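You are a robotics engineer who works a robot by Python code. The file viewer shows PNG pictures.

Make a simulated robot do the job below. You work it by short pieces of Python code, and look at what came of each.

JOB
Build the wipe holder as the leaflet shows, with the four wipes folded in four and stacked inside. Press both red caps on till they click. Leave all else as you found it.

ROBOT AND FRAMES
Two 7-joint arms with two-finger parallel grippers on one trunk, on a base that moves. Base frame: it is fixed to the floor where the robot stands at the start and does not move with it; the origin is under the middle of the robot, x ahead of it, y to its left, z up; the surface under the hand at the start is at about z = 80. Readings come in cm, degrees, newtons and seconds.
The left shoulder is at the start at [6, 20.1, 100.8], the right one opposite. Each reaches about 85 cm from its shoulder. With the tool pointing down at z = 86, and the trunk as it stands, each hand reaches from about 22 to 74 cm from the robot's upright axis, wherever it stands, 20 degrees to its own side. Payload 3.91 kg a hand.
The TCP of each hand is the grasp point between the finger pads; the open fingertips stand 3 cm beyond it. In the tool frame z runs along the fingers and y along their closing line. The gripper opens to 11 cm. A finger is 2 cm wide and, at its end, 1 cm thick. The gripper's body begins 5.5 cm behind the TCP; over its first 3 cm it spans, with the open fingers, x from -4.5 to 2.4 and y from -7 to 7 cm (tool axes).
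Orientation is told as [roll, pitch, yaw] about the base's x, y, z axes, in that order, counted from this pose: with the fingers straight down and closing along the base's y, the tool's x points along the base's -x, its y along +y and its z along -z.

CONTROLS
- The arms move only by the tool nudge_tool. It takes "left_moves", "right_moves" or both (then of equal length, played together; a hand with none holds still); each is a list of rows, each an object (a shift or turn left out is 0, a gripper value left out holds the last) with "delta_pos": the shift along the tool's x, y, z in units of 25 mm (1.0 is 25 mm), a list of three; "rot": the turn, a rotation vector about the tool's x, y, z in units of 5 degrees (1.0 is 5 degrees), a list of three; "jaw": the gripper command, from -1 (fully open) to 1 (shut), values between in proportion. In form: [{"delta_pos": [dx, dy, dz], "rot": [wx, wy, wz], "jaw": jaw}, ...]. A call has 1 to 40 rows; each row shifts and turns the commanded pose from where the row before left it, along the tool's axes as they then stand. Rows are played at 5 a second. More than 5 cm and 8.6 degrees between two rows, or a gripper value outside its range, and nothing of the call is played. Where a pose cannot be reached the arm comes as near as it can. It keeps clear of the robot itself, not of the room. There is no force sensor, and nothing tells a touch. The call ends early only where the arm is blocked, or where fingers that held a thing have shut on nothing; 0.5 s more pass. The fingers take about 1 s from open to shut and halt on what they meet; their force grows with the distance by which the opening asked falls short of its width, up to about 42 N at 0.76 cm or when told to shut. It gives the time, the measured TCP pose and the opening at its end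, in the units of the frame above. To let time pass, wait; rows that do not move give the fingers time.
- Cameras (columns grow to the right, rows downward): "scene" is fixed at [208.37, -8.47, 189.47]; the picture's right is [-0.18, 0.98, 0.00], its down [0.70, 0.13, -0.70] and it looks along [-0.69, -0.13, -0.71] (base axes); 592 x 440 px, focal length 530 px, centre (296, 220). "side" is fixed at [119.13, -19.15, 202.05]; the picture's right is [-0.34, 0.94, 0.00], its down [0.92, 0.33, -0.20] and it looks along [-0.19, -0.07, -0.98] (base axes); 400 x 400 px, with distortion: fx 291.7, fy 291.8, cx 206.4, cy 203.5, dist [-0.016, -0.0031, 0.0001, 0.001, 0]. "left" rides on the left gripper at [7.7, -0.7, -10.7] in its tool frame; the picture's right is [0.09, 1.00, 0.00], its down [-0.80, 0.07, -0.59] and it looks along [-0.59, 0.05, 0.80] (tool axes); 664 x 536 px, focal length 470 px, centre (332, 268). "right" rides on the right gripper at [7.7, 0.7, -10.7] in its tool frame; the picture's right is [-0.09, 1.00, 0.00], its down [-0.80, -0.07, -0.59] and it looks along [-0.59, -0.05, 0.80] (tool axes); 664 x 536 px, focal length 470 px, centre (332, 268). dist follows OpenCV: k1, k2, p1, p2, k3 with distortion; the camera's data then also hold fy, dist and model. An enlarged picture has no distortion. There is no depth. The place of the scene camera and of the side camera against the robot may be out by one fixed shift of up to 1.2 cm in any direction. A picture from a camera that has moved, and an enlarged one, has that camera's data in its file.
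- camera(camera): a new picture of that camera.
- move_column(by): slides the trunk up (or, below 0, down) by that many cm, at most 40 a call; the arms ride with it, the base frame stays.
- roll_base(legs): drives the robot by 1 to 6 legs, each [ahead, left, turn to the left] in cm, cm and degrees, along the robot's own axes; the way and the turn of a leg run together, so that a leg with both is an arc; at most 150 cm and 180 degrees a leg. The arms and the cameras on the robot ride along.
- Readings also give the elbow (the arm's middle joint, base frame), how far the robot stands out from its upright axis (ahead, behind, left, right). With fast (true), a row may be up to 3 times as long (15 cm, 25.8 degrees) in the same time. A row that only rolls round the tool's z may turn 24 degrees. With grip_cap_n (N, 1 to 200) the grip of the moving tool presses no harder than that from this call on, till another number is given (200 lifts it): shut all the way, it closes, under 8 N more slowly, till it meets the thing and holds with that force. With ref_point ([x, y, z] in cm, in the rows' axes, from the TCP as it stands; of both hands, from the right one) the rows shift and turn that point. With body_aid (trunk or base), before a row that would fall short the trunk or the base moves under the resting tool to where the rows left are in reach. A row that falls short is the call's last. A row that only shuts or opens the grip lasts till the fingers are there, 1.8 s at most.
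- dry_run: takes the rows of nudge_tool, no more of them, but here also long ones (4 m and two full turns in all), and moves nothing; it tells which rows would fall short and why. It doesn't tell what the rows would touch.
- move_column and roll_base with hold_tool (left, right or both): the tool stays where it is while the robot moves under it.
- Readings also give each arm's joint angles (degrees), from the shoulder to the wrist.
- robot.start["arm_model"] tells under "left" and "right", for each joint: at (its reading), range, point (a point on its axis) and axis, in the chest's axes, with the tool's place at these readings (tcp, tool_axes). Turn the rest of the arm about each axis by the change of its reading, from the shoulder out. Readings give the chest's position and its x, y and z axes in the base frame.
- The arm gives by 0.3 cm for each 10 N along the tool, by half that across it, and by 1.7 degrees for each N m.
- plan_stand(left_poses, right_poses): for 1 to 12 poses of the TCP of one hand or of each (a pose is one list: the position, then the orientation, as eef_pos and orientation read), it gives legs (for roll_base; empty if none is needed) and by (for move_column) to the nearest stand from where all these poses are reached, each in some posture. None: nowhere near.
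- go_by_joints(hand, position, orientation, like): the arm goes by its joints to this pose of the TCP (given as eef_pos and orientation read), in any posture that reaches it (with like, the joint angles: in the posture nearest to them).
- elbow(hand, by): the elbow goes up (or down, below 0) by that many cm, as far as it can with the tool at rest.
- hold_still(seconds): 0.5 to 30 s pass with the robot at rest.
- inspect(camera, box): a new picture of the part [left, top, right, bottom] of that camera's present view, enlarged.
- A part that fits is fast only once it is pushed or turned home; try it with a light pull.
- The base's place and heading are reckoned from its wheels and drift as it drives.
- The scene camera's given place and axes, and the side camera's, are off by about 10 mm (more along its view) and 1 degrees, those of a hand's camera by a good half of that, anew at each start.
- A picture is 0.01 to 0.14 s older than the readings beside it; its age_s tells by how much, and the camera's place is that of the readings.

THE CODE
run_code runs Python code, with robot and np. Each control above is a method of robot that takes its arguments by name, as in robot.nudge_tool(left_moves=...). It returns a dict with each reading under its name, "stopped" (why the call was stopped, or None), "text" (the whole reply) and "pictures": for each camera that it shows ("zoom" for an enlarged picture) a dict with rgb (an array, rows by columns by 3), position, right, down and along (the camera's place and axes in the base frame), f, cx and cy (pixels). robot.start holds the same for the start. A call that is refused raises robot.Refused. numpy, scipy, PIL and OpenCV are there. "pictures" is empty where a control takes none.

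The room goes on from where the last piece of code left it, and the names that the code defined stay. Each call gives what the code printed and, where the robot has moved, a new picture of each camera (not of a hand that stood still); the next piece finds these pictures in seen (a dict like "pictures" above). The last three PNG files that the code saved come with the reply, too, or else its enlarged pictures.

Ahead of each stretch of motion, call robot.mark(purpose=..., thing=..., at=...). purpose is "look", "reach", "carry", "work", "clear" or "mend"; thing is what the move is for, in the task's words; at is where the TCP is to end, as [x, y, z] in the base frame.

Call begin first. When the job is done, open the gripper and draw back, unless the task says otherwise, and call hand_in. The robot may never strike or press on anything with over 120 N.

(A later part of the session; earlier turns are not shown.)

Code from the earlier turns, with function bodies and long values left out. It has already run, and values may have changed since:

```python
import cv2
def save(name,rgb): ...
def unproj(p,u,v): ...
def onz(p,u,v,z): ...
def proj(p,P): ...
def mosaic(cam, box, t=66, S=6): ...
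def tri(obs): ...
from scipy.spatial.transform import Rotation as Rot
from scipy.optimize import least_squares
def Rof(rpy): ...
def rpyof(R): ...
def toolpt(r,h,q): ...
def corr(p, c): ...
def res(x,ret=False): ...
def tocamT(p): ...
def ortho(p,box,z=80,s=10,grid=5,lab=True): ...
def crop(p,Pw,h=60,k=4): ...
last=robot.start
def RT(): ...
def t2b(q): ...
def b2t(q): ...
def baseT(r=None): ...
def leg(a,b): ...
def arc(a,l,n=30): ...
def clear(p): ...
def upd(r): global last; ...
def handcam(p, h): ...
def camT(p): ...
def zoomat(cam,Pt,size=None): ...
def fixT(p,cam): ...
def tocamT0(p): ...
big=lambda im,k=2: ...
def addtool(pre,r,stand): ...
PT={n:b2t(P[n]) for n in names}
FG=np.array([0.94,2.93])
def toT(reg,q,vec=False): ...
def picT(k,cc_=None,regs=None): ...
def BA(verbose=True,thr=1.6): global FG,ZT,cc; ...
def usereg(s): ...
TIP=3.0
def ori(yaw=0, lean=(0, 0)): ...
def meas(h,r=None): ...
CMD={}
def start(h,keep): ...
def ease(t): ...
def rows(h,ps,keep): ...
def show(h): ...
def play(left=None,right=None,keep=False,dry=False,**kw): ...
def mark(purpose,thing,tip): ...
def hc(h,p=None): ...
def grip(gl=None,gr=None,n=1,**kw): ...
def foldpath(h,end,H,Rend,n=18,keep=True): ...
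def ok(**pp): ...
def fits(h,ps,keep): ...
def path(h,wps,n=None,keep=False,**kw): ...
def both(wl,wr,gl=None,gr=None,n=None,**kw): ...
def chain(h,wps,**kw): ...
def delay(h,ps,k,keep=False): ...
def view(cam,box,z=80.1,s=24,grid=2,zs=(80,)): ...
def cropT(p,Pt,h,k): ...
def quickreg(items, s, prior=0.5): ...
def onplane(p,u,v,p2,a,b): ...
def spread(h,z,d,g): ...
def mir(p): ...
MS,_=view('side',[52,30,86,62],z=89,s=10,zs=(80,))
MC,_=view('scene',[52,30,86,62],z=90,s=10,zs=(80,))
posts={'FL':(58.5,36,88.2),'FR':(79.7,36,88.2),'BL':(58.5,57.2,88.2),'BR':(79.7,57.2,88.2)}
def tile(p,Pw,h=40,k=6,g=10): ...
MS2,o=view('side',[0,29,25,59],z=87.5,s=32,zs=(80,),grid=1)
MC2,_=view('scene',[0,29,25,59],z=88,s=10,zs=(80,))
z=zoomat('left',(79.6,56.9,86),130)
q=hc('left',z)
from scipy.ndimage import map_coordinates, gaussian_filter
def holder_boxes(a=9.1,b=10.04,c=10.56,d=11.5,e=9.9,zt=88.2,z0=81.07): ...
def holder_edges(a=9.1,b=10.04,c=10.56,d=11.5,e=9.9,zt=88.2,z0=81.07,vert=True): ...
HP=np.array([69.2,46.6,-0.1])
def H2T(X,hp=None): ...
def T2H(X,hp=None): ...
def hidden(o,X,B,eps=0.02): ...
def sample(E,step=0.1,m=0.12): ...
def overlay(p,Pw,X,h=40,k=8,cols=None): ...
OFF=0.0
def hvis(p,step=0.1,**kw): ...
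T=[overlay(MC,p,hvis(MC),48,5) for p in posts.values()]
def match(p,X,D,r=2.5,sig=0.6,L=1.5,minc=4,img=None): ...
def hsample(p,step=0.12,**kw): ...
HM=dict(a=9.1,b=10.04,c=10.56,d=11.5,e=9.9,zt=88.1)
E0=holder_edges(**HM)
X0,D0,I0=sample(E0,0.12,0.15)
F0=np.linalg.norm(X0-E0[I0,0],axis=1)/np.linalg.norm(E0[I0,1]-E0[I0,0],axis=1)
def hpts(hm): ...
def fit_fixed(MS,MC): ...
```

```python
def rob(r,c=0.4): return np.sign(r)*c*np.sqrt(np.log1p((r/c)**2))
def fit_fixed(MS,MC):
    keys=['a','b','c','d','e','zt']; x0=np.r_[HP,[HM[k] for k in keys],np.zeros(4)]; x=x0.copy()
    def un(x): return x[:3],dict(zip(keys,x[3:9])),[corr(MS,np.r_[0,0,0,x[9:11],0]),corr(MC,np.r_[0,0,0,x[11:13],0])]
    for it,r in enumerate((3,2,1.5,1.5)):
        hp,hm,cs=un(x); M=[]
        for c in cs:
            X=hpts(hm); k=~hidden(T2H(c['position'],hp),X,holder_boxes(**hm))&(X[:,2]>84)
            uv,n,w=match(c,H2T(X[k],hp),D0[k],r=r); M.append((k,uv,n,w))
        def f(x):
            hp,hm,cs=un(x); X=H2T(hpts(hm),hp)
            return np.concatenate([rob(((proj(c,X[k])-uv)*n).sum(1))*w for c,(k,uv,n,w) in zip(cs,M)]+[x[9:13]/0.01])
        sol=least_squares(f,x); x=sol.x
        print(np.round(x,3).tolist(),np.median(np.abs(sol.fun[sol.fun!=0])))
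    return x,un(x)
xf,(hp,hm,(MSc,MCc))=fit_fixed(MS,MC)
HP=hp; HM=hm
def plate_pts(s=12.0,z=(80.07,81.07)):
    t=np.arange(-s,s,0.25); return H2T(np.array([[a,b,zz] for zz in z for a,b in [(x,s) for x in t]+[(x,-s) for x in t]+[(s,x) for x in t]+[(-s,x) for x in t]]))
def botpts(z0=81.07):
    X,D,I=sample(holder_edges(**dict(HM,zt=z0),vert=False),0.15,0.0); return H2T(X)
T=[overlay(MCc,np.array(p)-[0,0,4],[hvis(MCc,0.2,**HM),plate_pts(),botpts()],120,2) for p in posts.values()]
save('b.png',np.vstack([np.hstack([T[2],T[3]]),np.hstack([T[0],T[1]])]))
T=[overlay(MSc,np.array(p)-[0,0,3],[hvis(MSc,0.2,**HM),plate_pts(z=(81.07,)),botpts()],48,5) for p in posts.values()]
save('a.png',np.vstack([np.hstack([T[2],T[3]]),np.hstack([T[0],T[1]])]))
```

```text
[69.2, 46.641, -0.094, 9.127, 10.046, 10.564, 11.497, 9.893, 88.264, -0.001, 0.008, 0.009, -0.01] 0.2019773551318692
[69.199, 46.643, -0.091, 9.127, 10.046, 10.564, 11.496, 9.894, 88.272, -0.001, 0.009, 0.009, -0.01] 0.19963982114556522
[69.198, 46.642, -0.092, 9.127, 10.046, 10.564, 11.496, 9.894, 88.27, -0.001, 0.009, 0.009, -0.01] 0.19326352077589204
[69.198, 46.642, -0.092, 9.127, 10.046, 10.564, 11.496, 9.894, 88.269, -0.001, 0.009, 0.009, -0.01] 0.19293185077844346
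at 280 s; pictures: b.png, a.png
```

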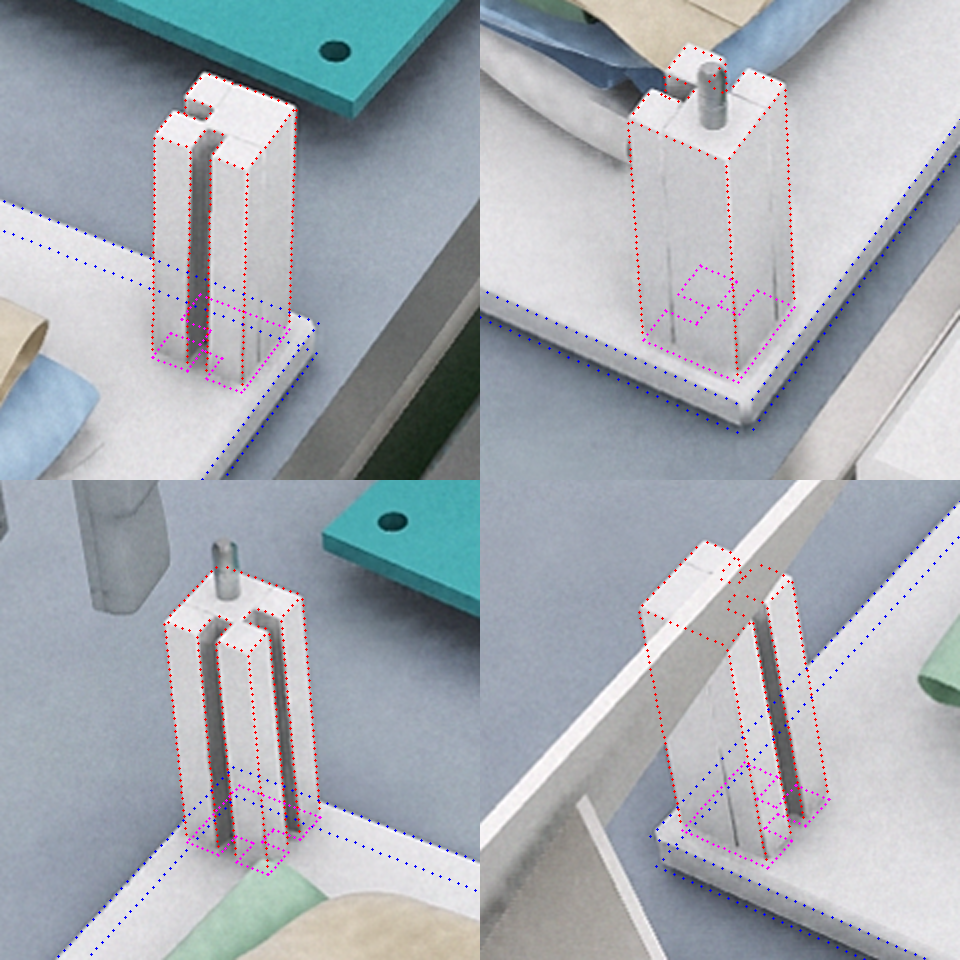

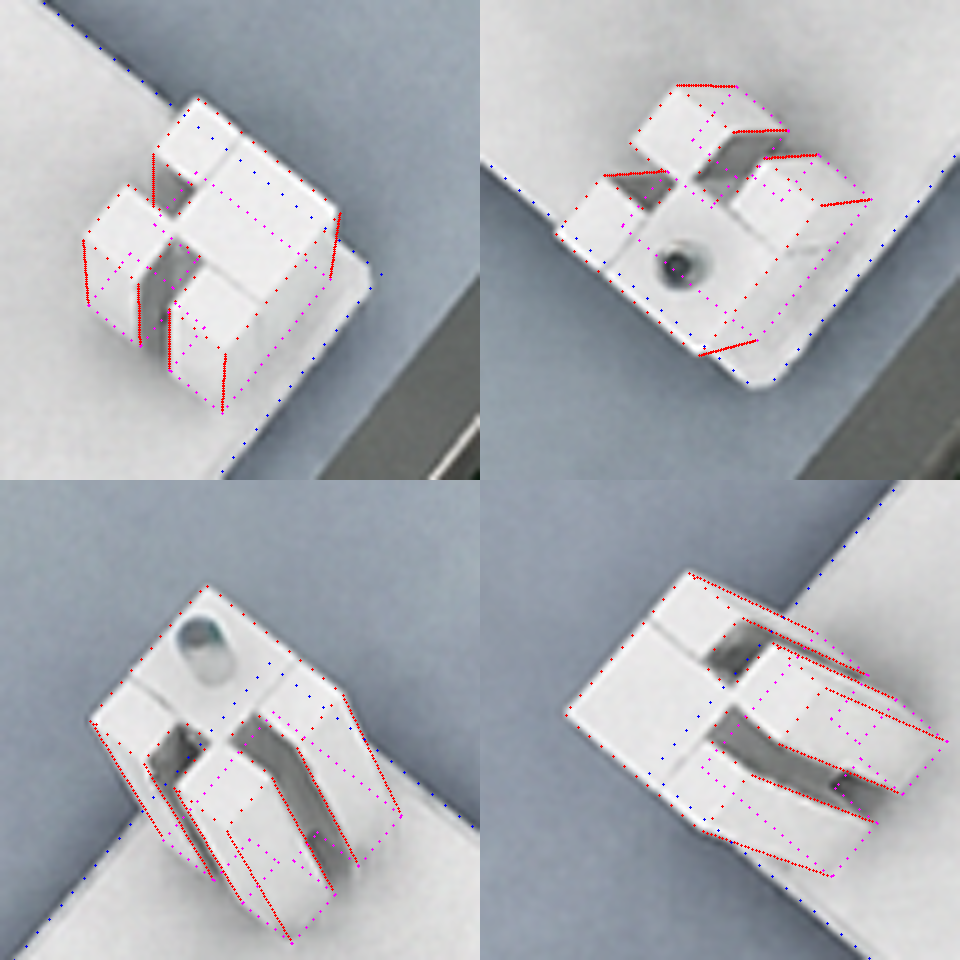

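```python
XC={'side':np.r_[0,0,0,xf[9:11],0],'scene':np.r_[0,0,0,xf[11:13],0]}
def viewc(cam,box,z,zs=(80,)):
    m,_=view(cam,box,z=z,s=2,zs=zs); return corr(m,XC[cam])
def box_sil(o,c,Rm,h,rad=0.1,step=0.2):
    """silhouette samples of a rounded box; returns local points, local dirs, local outward normals"""
    ol=(o-c)@Rm; X=[];D=[];N=[]
    for ax in range(3):
        i,j=[k for k in range(3) if k!=ax]
        for si in(-1,1):
            for sj in(-1,1):
                q=np.zeros(3); q[i]=si*(h[i]-rad); q[j]=sj*(h[j]-rad)
                w=ol-q; w[ax]=0; w/=np.linalg.norm(w)
                n=np.zeros(3); n[i],n[j]=-w[j],w[i]
                if n[i]*si<0: n=-n
                if n[j]*sj<0: continue
                Lh=h[ax]-rad*1.2; ts=np.linspace(-1,1,max(3,int(2*Lh/step)))*Lh/h[ax]
                for t in ts:
                    s=np.zeros(3); s[i]=si; s[j]=sj; s[ax]=t; e=np.zeros(3); e[ax]=1
                    X.append(s); D.append(e); N.append(n)
    return np.array(X),np.array(D),np.array(N)
def box_pts(S,D,N,c,Rm,h,rad=0.1): return (S*(h-rad*(1-D))+rad*N)@Rm.T+c
def iscol(p,uv,col):
    im=p['_f']; v=np.stack([map_coordinates(im[...,k],[uv[:,1],uv[:,0]],order=1,mode='nearest') for k in range(3)],1)
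    r,g,b=v.T; s=v.sum(1)+1
    return (((g+b)/2-r)/s>0.10)&(np.abs(g-b)/s<0.06) if col=='teal' else (((r+g)/2-b)/s>0.16)
def fit_wall(ps,c0,R0,h0,col='teal',free=(1,1,1,1,1,1),dims=False,rs=(4,2.5,1.5,1.5),occ=None,prior=(1,1,1,3,3,3),verbose=True):
    x=np.zeros(9); pr=np.r_[np.where(free,prior,1e-4),[0.3 if dims else 1e-4]*3]
    def un(x): return c0+R0@x[:3],R0@Rot.from_rotvec(np.radians(x[3:6])).as_matrix(),h0+x[6:]
    for r in rs:
        c,Rm,h=un(x); M=[]
        for p in ps:
            S,D,N=box_sil(p['position'],c,Rm,h); X=box_pts(S,D,N,c,Rm,h)
            sc=max(1,p['f']/np.linalg.norm(c-p['position'])/20)
            uv,n,w=match(p,X,D@Rm.T,r=r*sc,minc=3/sc)
            no=proj(p,X+0.01*N@Rm.T)-proj(p,X); no=n*np.sign((no*n).sum(1))[:,None]
            w=w*iscol(p,uv-2.5*no,col)*~iscol(p,uv+3.5*no,col)
            if occ is not None: w=w*~occ(p,X)
            M.append((S,D,N,uv,no,w,sc))
        def f(x):
            c,Rm,h=un(x)
            return np.concatenate([rob(((proj(p,box_pts(S,D,N,c,Rm,h))-uv)*n).sum(1)/sc)*w for p,(S,D,N,uv,n,w,sc) in zip(ps,M)]+[0.4*x/pr])
        sol=least_squares(f,x,x_scale=np.minimum(pr,0.1)); x=sol.x
    c,Rm,h=un(x); sd=np.sqrt(np.diag(np.linalg.inv(sol.jac.T@sol.jac)))*0.3
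    if verbose: print('x',np.round(x,3).tolist(),'sd',np.round(sd[:6],3).tolist(),'n',[int((m[5]>0).sum()) for m in M],'med',np.median(np.abs(sol.fun[sol.fun!=0])).round(2))
    dbg=[box_pts(S,D,N,c,Rm,h)[w>0] for (S,D,N,uv,n,w,sc) in M]
    return c,Rm,h,dbg
MS2c,MC2c=corr(MS2,XC['side']),corr(MC2,XC['scene'])
WR={}; dS=[];dC=[]
for nm,v,u in(('y',43.55,12.05),('t1',47.55,12.0),('t2',51.55,11.95),('t3',55.55,11.9)):
    c,Rm,h,dbg=fit_wall([MS2c,MC2c],np.array([u,v,84.0]),Rot.from_euler('z',0.8,degrees=True).as_matrix(),np.array([9.8,0.2,3.5]),'yellow' if nm=='y' else 'teal',dims=True,
        occ=lambda p,X:(X[:,2]<82.6)&(np.abs(X[:,0]-12)<8.5))
    WR[nm]=(c,Rm,h); print(nm,c,Rot.from_matrix(Rm).as_euler('xyz',degrees=True),2*h); dS.append(dbg[0]); dC.append(dbg[1])
save('a.png',overlay(MS2c,(12,49.5,84),np.vstack(dS),230,2)); save('b.png',overlay(MC2c,(12,49.5,84),np.vstack(dC),230,2))
```

```text
x [0.115, 0.049, 0.351, -0.257, 0.368, -0.165, -0.151, 0.009, -0.129] sd [0.014, 0.006, 0.012, 0.079, 0.076, 0.035] n [150, 173] med 0.08
y [12.16 43.6  84.35] [-0.26  0.37  0.63] [19.3   0.42  6.74]
x [0.139, 0.048, 0.371, -0.251, 0.229, -0.151, -0.142, 0.008, -0.118] sd [0.013, 0.005, 0.01, 0.065, 0.066, 0.03] n [154, 170] med 0.09
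t1 [12.14 47.6  84.37] [-0.25  0.23  0.65] [19.32  0.42  6.76]
x [0.081, 0.017, 0.326, -0.152, 0.284, -0.18, -0.119, -0.0, -0.112] sd [0.013, 0.004, 0.011, 0.063, 0.063, 0.026] n [162, 159] med 0.11
t2 [12.03 51.57 84.33] [-0.15  0.28  0.62] [19.36  0.4   6.78]
x [0.018, -0.0, 0.303, -0.118, 0.456, -0.226, -0.164, -0.002, -0.11] sd [0.012, 0.003, 0.01, 0.059, 0.067, 0.025] n [168, 164] med 0.09
t3 [11.92 55.55 84.3 ] [-0.12  0.46  0.57] [19.27  0.4   6.78]
at 280 s; pictures: a.png, b.png
```

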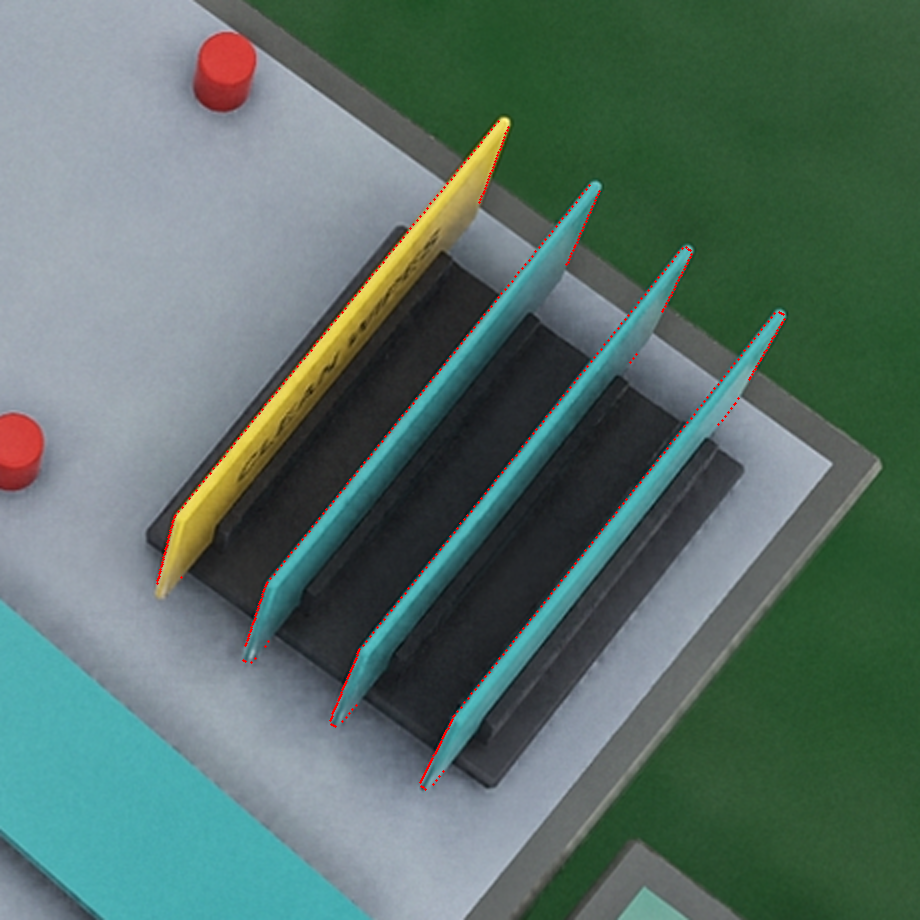

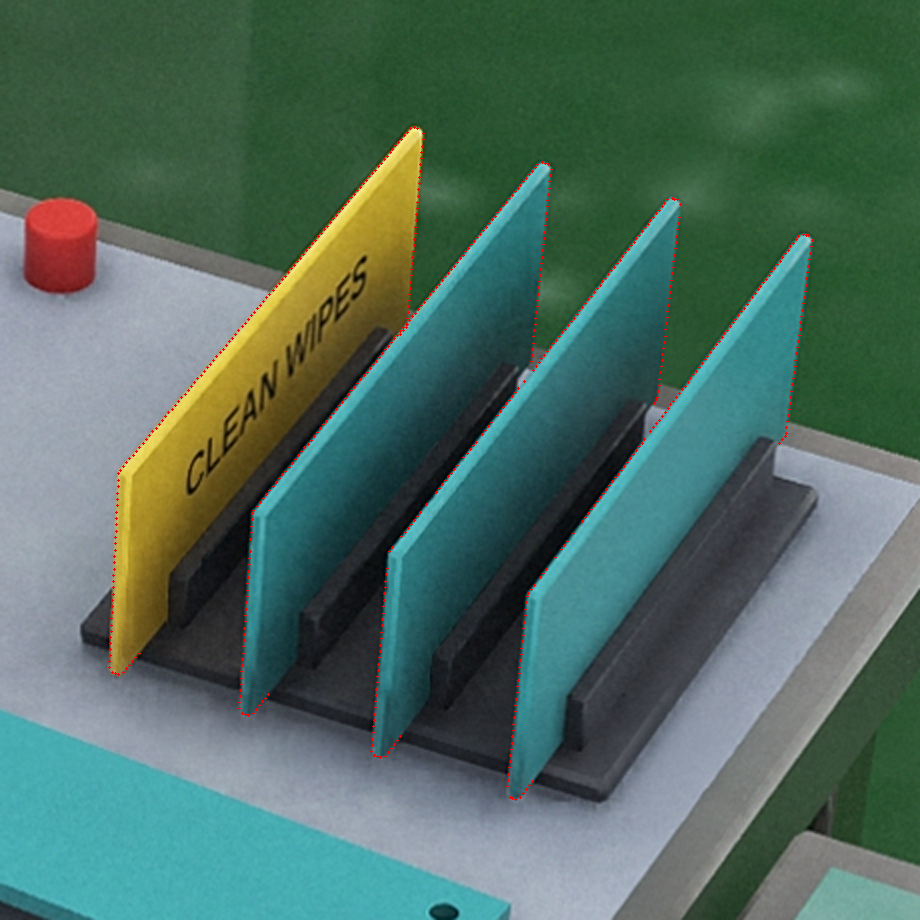

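```python
mark('reach','teal back wall',(11.9,55.55,85.2))
lg=leg(baseT(),(66,4,90)); print(lg)
r=upd(robot.roll_base(legs=[lg])); CMD.clear(); print(r['text'][:600]); print(baseT()); show('left'); show('right')
```

```text
[18.857646381966838, 23.413396715343154, -0.25941471403091043]
time_s: 282.8
left_eef_pos: [91.47, -18.8, 99.89]
left_orientation: [3.1, -0.4, -10.9]
left_finger_gap: 2.87
left_joint angles: [11.3, 39.3, 19.7, 90.0, -39.7, 57.4, -55.2]
left_elbow: [71.9, -39.3, 135.9]
right_eef_pos: [141.08, -68.28, 99.1]
right_orientation: [0.1, 0.2, 91.3]
right_finger_gap: 2.69
right_joint angles: [-32.8, -1.4, -80.8, 130.0, -24.5, 37.7, -50.5]
right_elbow: [126.6, -80.8, 144.4]
trunk travel left (down, up): [-57.2, 1.8]
robot x, y, heading: [94.46, -75.6, 71.5]
stands out: [58.0, 29.0, 40.0, 48.0]
chest position: [94.58, -75.3, 112.79]
chest axes: [[0.3223, 0.9466, -0.
[65.88  4.11 90.16]
left tip [44.87 57.13 96.89] gap 2.87 j [ 11  39  20  90 -40  57 -55] elb [ 33.  31. 136.]
right tip [107.7   25.94  96.1 ] gap 2.69 j [-33  -1 -81 130 -24  38 -50] elb [ 98.   9. 144.]
at 283 s; pictures: scene, right, left, side
```

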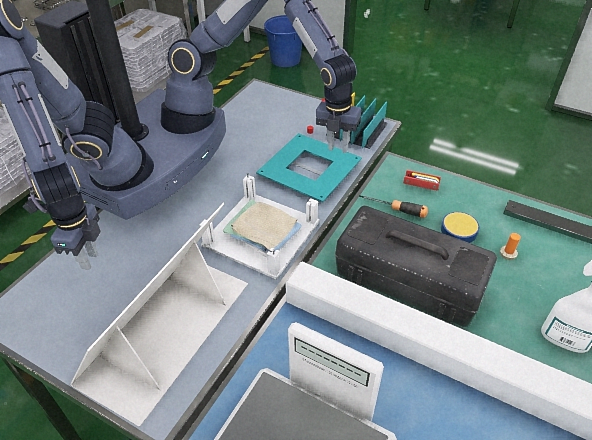

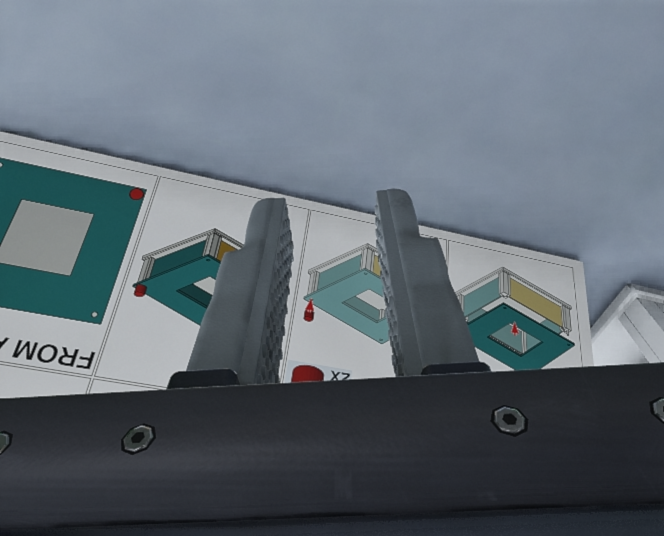

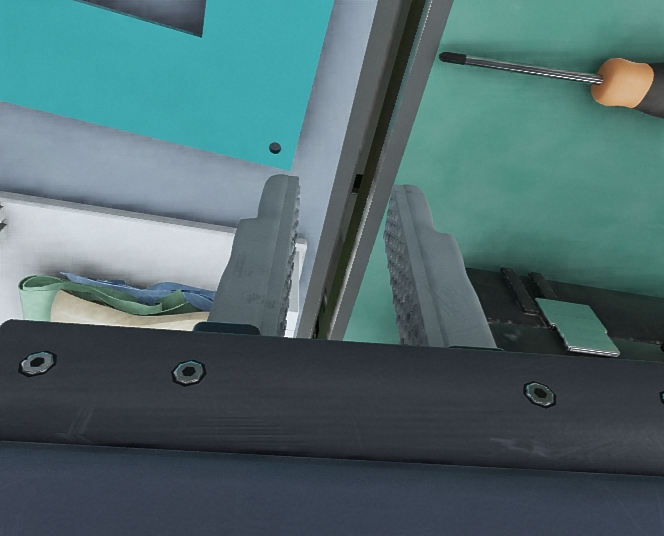

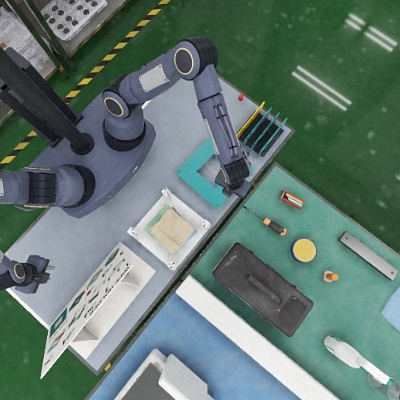

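```python
R4=last; L4=mosaic_l=None
def hmosaic(h,box,t=166,S=4):
    ts=[]; W,H=664,536; th=t*H/W
    for y in np.arange(box[1],box[3],th*0.92):
        for x in np.arange(box[0],box[2],t*0.92):
            x=min(x,W-t); y=min(y,H-th)
            ts.append(robot.inspect(camera=h,box=[int(x),int(y),int(x+t),int(y+th)])['pictures']['zoom'])
    p0=ts[0]; f=470*S
    out=dict(position=p0['position'],right=p0['right'],down=p0['down'],along=p0['along'],f=f,cx=(332-box[0])*S,cy=(268-box[1])*S)
    w,hh_=int((box[2]-box[0])*S),int((box[3]-box[1])*S); acc=np.zeros((hh_,w,3),np.float32); ws=np.zeros((hh_,w),np.float32)
    for p in ts:
        s=f/p['f']; M=np.array([[s,0,out['cx']-s*p['cx']+0.5*s-0.5],[0,s,out['cy']-s*p['cy']+0.5*s-0.5]]); hh,ww=p['rgb'].shape[:2]
        wt=np.minimum.outer(np.minimum(np.arange(hh)+1,hh-np.arange(hh)),np.minimum(np.arange(ww)+1,ww-np.arange(ww))).astype(np.float32)
        acc+=cv2.warpAffine(p['rgb'].astype(np.float32),M,(w,hh_),flags=cv2.INTER_CUBIC,borderMode=cv2.BORDER_REPLICATE)*cv2.warpAffine(wt,M,(w,hh_))[...,None]; ws+=cv2.warpAffine(wt,M,(w,hh_))
    out['rgb']=np.clip(acc/np.maximum(ws,1e-6)[...,None],0,255).astype(np.uint8); return out
L4=hmosaic('left',[0,0,440,345],t=221,S=3); RR4=robot.inspect(camera='right',box=[550,250,664,342])['pictures']['zoom']
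print(L4['position'],seen['left']['position'],L4['along'],seen['left']['along'])
ql=hc('left',L4); qr=hc('right',RR4)
im=L4['rgb'].copy()
for X in (plate_pts(z=(81.07,)),hvis(ql,0.2,**HM),np.array([PT['h3']])):
    for a,b in proj(ql,X):
        if 0<a<2000 and 0<b<2000: cv2.circle(im,(int(a),int(b)),2,(255,0,0),-1)
save('a.png',im)
im=RR4['rgb'].copy()
for X in (plate_pts(z=(81.07,)),hvis(qr,0.2,**HM)):
    for a,b in proj(qr,X):
        if 0<a<2000 and 0<b<2000: cv2.circle(im,(int(a),int(b)),1,(255,0,0),-1)
save('b.png',im)
S0c,C0c=corr(picT('S0'),XC['side']),corr(picT('C0'),XC['scene'])
save('c.png',np.hstack([ortho(S0c,[23,29,54,61],82.0,20,2),ortho(C0c,[23,29,54,61],82.0,20,2)]))
```

```text
[ 83.6  -18.49 110.58] [ 83.6  -18.49 110.58] [ 0.61 -0.02 -0.8 ] [ 0.61 -0.02 -0.8 ]
at 283 s; pictures: a.png, b.png, c.png
```

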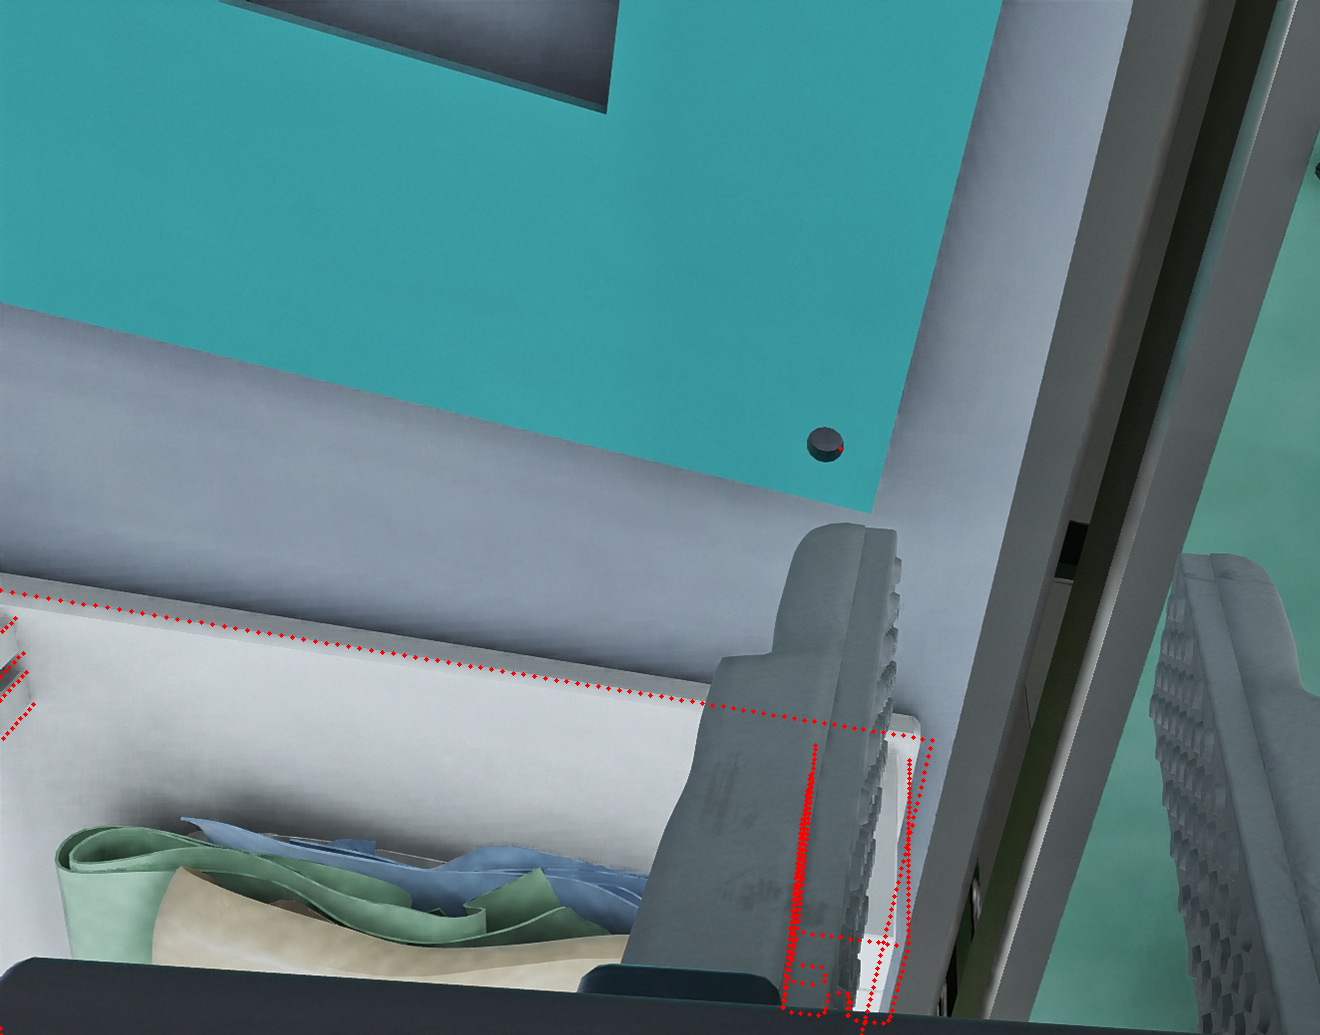

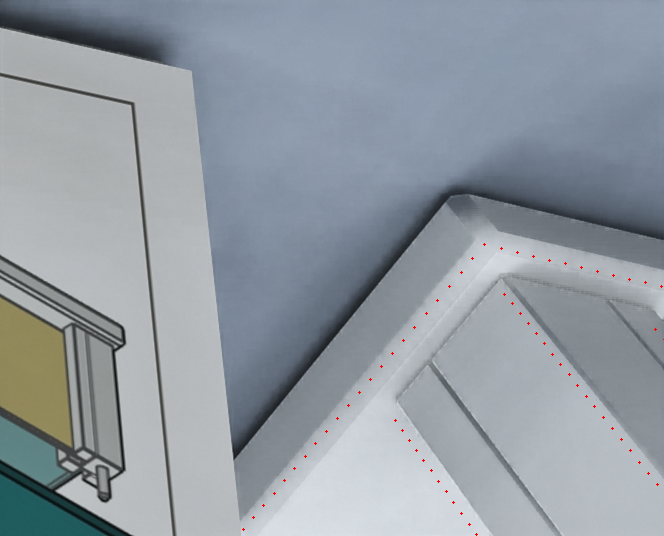

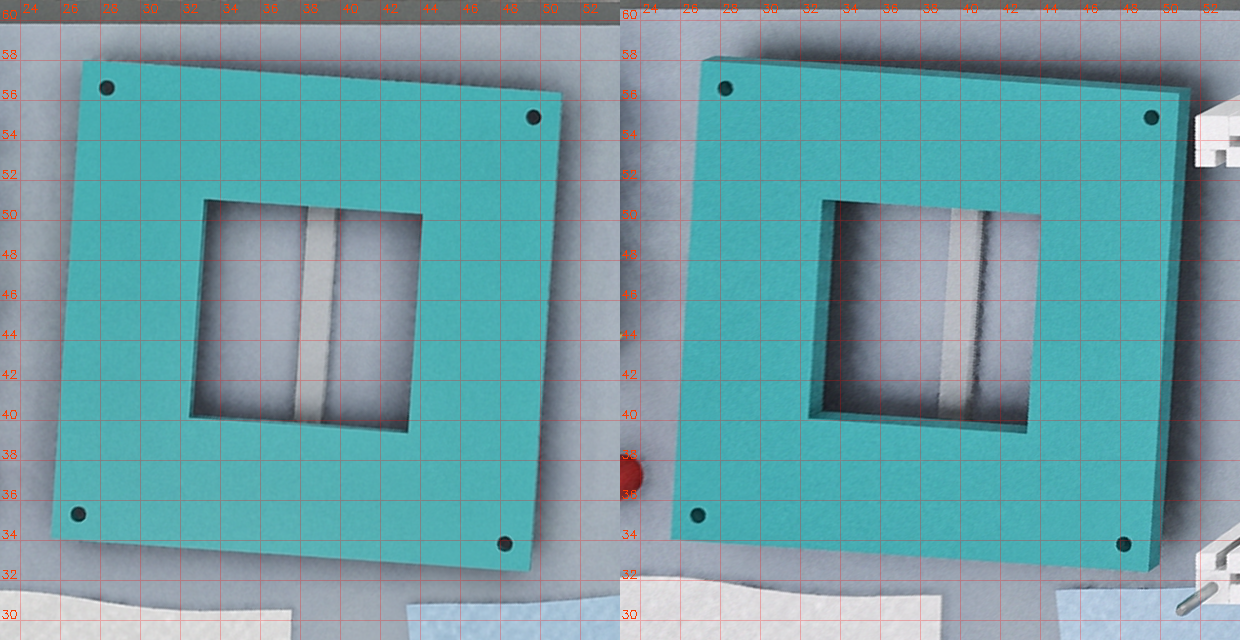

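```python
quickreg([(L4,'left',825.5,444.5,PT['h3']),(L4,'left',607,114,(44.12,50.3,82.0)),(L4,'left',872,513,(51.07,56.4,82.0)),(RR4,'right',503,277,H2T([11.5,-11.5,81.07])),(RR4,'right',396,401,H2T([11.5,-9.13,81.07]))],4)
show('left')
def wall_top(nm): c,Rm,h=WR[nm]; return c+Rm[:,2]*h[2]
for nm in WR: print(nm,wall_top(nm))
W=wall_top('t3')
pl=path('left',[((20,55.8,93.5),ori(-89.4)),((W[0],W[1],89.0),ori(-89.4))],gaps=[(0.6,2.2)])
print(len(pl),ok(left=pl))
r=robot.dry_run(left_moves=rows('left',pl,False)); print(r['text'])
```

```text
resid [ 0.3  -0.39 -0.07 -0.97  0.58  0.81 -0.4  -1.16 -0.61 -0.68  0.46] base [65.88  4.11 90.16] -> [65.74  4.34 89.93]
left tip [44.94 57.44 96.89] gap 2.87 j [ 11  39  20  90 -40  57 -55] elb [ 33.  32. 136.]
y [12.19 43.62 87.72]
t1 [12.15 47.62 87.75]
t2 [12.05 51.58 87.71]
t3 [11.94 55.56 87.69]
17 True
every row is in reach
at 283 s; pictures: scene, side
```

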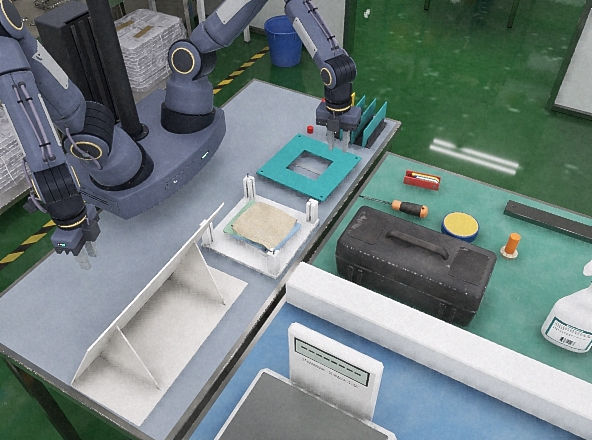

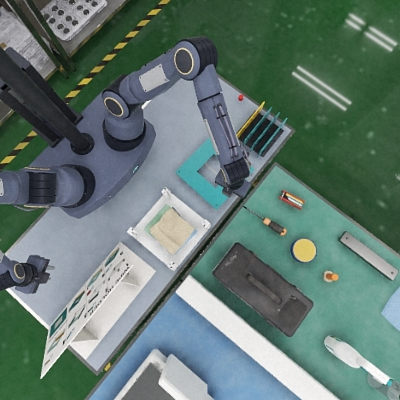

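```python
play(left=pl)
L5=hmosaic('left',[110,0,552,345],t=221,S=3); ql=hc('left',L5); R5=last
def boxwire(c,Rm,h,step=0.25):
    P=[]
    for ax in range(3):
        i,j=[k for k in range(3) if k!=ax]
        for si in(-1,1):
            for sj in(-1,1):
                for t in np.arange(-h[ax],h[ax],step):
                    q=np.zeros(3); q[i]=si*h[i]; q[j]=sj*h[j]; q[ax]=t; P.append(q)
    return np.array(P)@Rm.T+c
def draw(p,Xs,rad=1):
    im=p['rgb'].copy()
    for j,X in enumerate(Xs if isinstance(Xs,list) else [Xs]):
        for a,b in proj(p,X):
            if 0<a<4000 and 0<b<4000: cv2.circle(im,(int(round(a)),int(round(b))),rad,[(255,0,0),(0,0,255),(255,0,255),(0,255,0)][j%4],-1)
    return im
save('a.png',draw(ql,np.vstack([boxwire(*WR[k]) for k in WR]),2))
```

```text
left tip [12.03 55.59 88.97] gap 2.27 j [  45   50   18   61  -34   63 -109] elb [ 21.  29. 127.] err [ 0.08  0.03 -0.03] rot [ 0.1  -0.3   0.13]
at 287 s; pictures: scene, left, side, a.png
```

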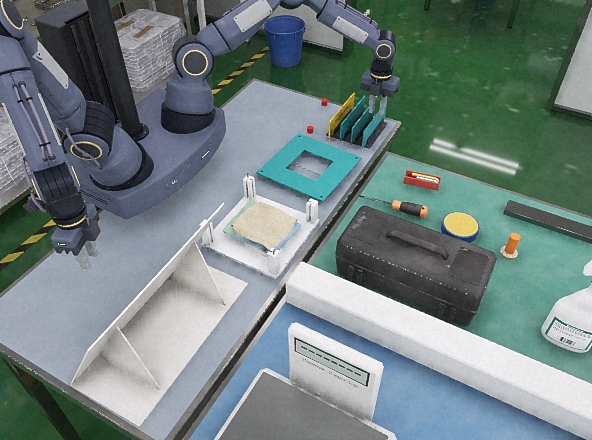

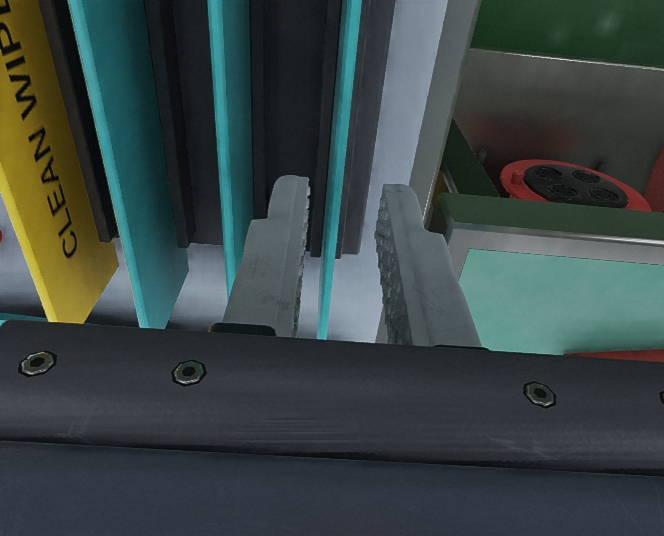

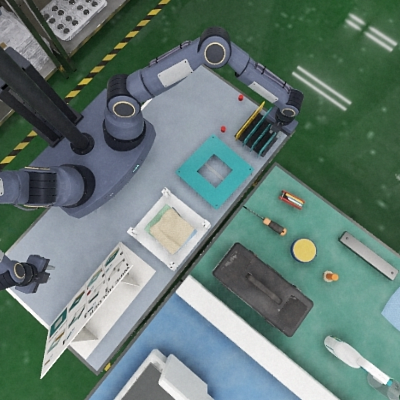

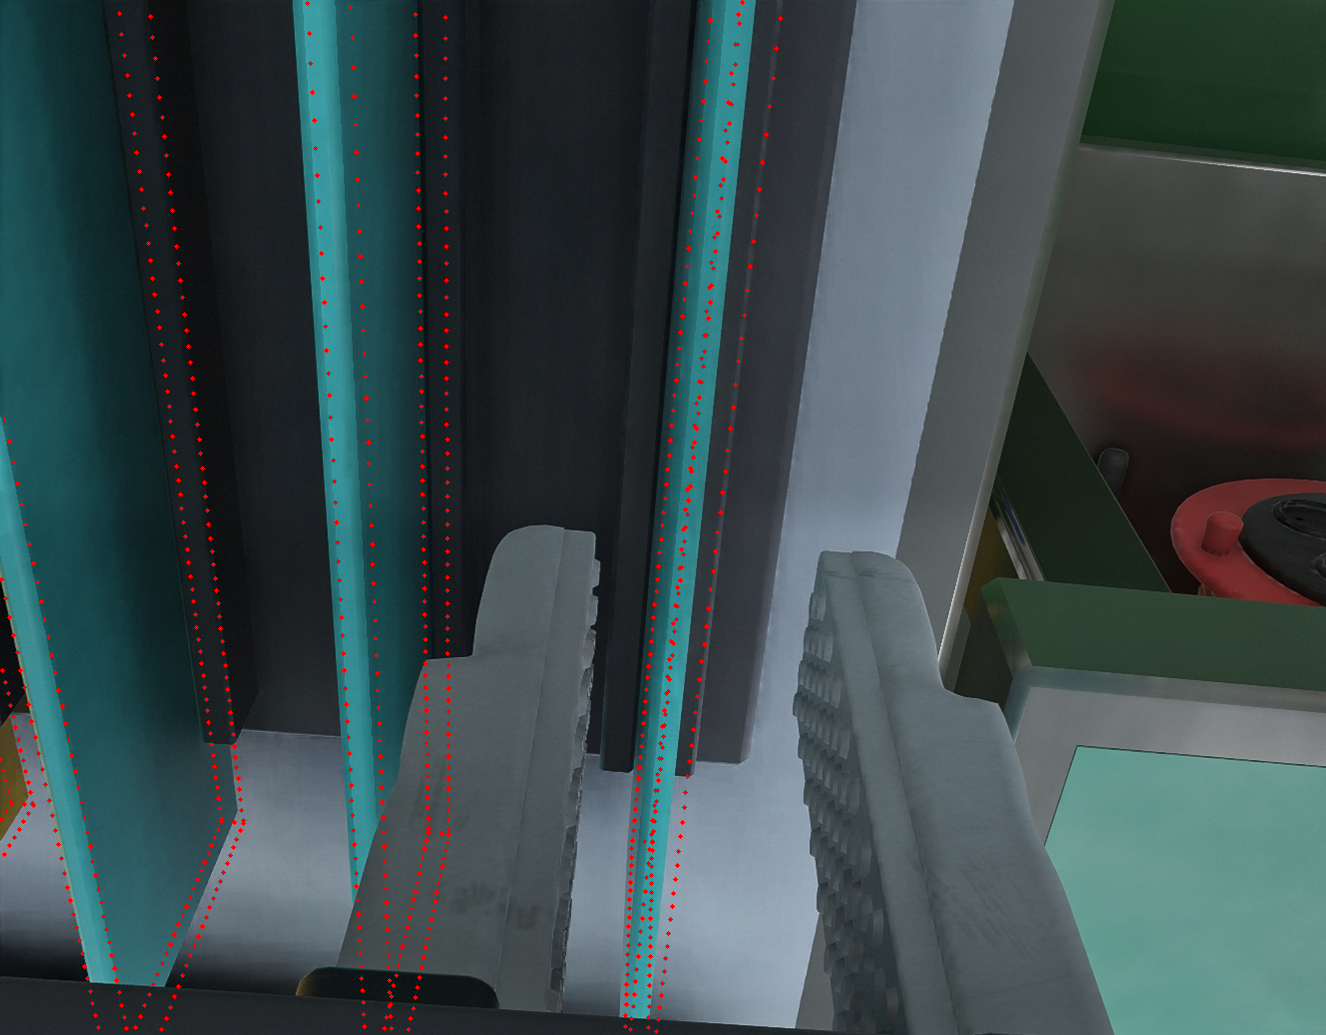

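```python
HW=np.array([9.69,0.2,3.39])
def fit_shift(p,walls,rs=(30,12,5,4),prior=(1,1,1,1)):
    x=np.zeros(4); c0=np.mean([w[0] for w in walls],0)
    def un(x,w): Rz=Rot.from_euler('z',x[3],degrees=True).as_matrix(); return c0+Rz@(w[0]-c0)+x[:3],Rz@w[1],HW
    for r in rs:
        M=[]
        for w in walls:
            c,Rm,h=un(x,w); S,D,N=box_sil(p['position'],c,Rm,h); X=box_pts(S,D,N,c,Rm,h)
            uv,n,ww=match(p,X,D@Rm.T,r=r,sig=1.2,minc=1.5); no=proj(p,X+0.01*N@Rm.T)-proj(p,X); no=n*np.sign((no*n).sum(1))[:,None]
            ww=ww*iscol(p,uv-6*no,w[3])*~iscol(p,uv+7*no,w[3])*~((X[:,2]<82.8)&(np.abs(X[:,0]-12)<8.5)); M.append((S,D,N,uv,no,ww))
        def f(x): return np.concatenate([rob(((proj(p,box_pts(S,D,N,*un(x,w)))-uv)*n).sum(1),r/4)*ww for w,(S,D,N,uv,n,ww) in zip(walls,M)]+[x/np.array(prior)])
        sol=least_squares(f,x); x=sol.x; print(x.round(3),[int((m[5]>0).sum()) for m in M],np.median(np.abs(sol.fun[sol.fun!=0])).round(2))
    return x,[un(x,w) for w in walls]
Rr=Rot.from_euler('z',0.62,degrees=True).as_matrix()
ws=[(WR[k][0]+[0,-0.18,-0.2],Rr,HW,'teal') for k in('t1','t2','t3')]
x,wf=fit_shift(ql,ws,rs=(14,8,5,4))
print([w[0] for w in wf])
p,Rm=meas('left'); g=last['left_finger_gap']/2
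tips=np.array([p+Rm@[a*0.95,b*g,-zz] for a in(-1,1) for b in(-1,1) for zz in (0.07,)])
save('a.png',draw(ql,[np.vstack([boxwire(*w) for w in wf]),tips],2)); print(FG,TIP)
```

```text
[-0.23  0.   -0.07  0.41] [53, 53, 95] 0.32
[-0.23  0.   -0.07  0.41] [61, 51, 96] 0.29
[-0.22  0.   -0.07  0.4 ] [61, 55, 93] 0.29
[-0.22  0.   -0.06  0.4 ] [61, 55, 92] 0.27
[array([11.95, 47.42, 84.11]), array([11.81, 51.39, 84.06]), array([11.67, 55.37, 84.04])]
[0.95 2.93] 3.0
at 287 s; pictures: a.png
```

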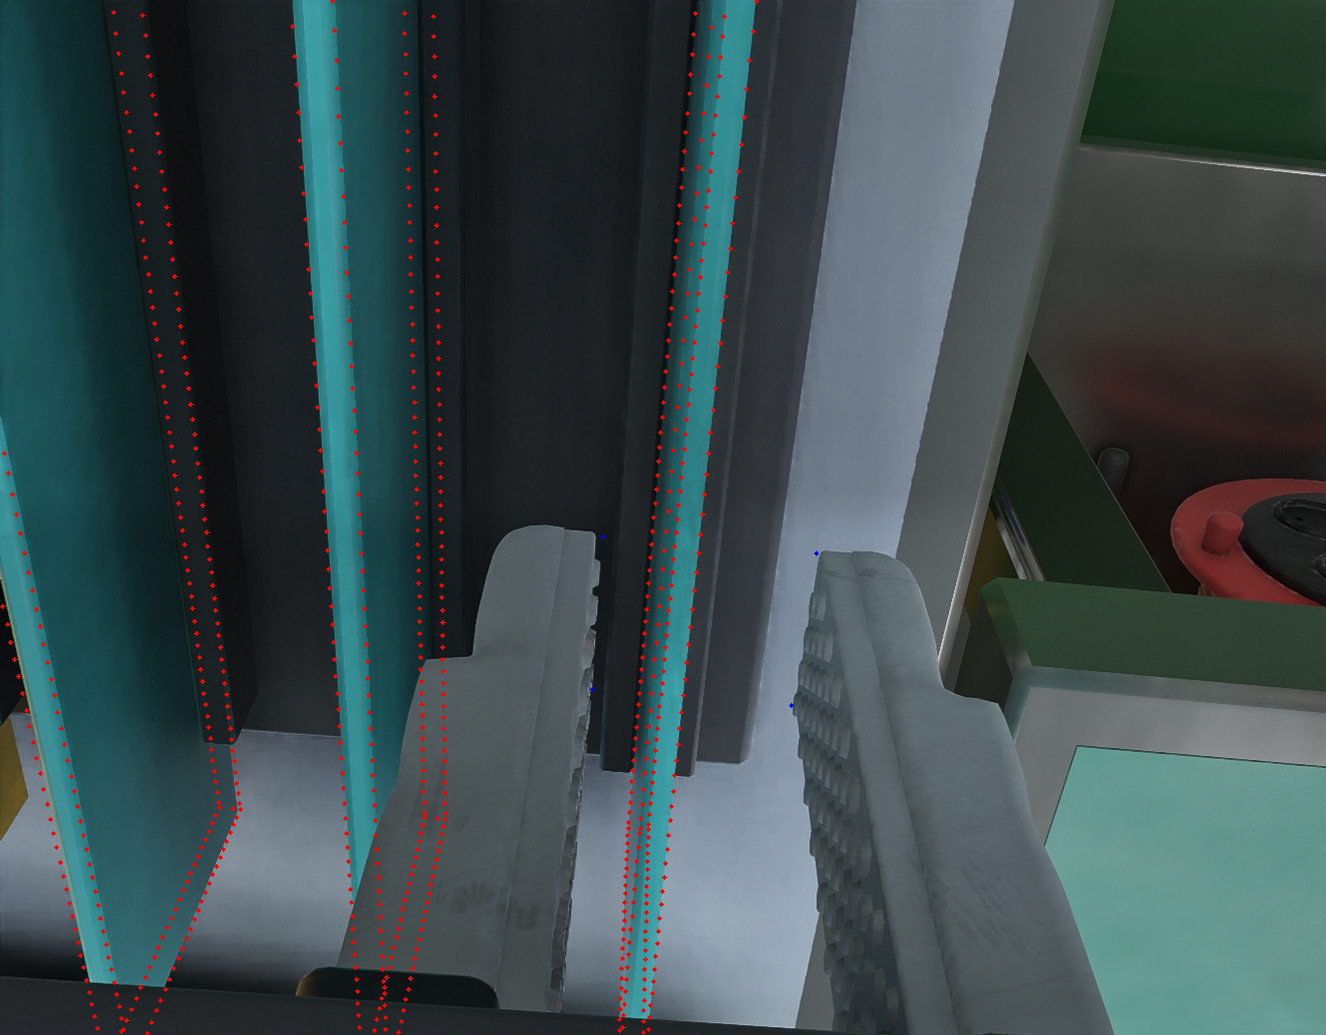

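```python
pl=path('left',[((11.65,55.35,87.8),ori(-89.05)),((11.65,55.35,85.0),ori(-89.05))],keep=True,v=1.6,gaps=[(0.8,1.6)])
play(left=pl,keep=True)
pre=meas('left')
grip(gl=0)
G3=meas('left'); print(G3[0]-pre[0],np.degrees(Rot.from_matrix(G3[1]@pre[1].T).as_rotvec()))
a=viewc('side',[0,40,25,59],88); b=viewc('scene',[0,40,25,59],90)
save('a.png',big(a['rgb'],2)); save('b.png',big(b['rgb'],2))
```

```text
left tip [11.71 55.3  85.  ] gap 1.57 j [  46   54   19   60  -38   60 -108] elb [ 20.  30. 124.] err [ 0.06 -0.05  0.  ] rot [-0.3   0.1  -0.22]
left tip [11.74 55.32 85.03] gap 0.3 j [  46   54   20   60  -37   60 -108] elb [ 20.  30. 124.] err [ 0.09 -0.03  0.03] rot [-0.09 -0.4  -0.22]
[0.02 0.02 0.03] [ 0.21 -0.5   0.  ]
at 289 s; pictures: scene, left, side, a.png, b.png
```

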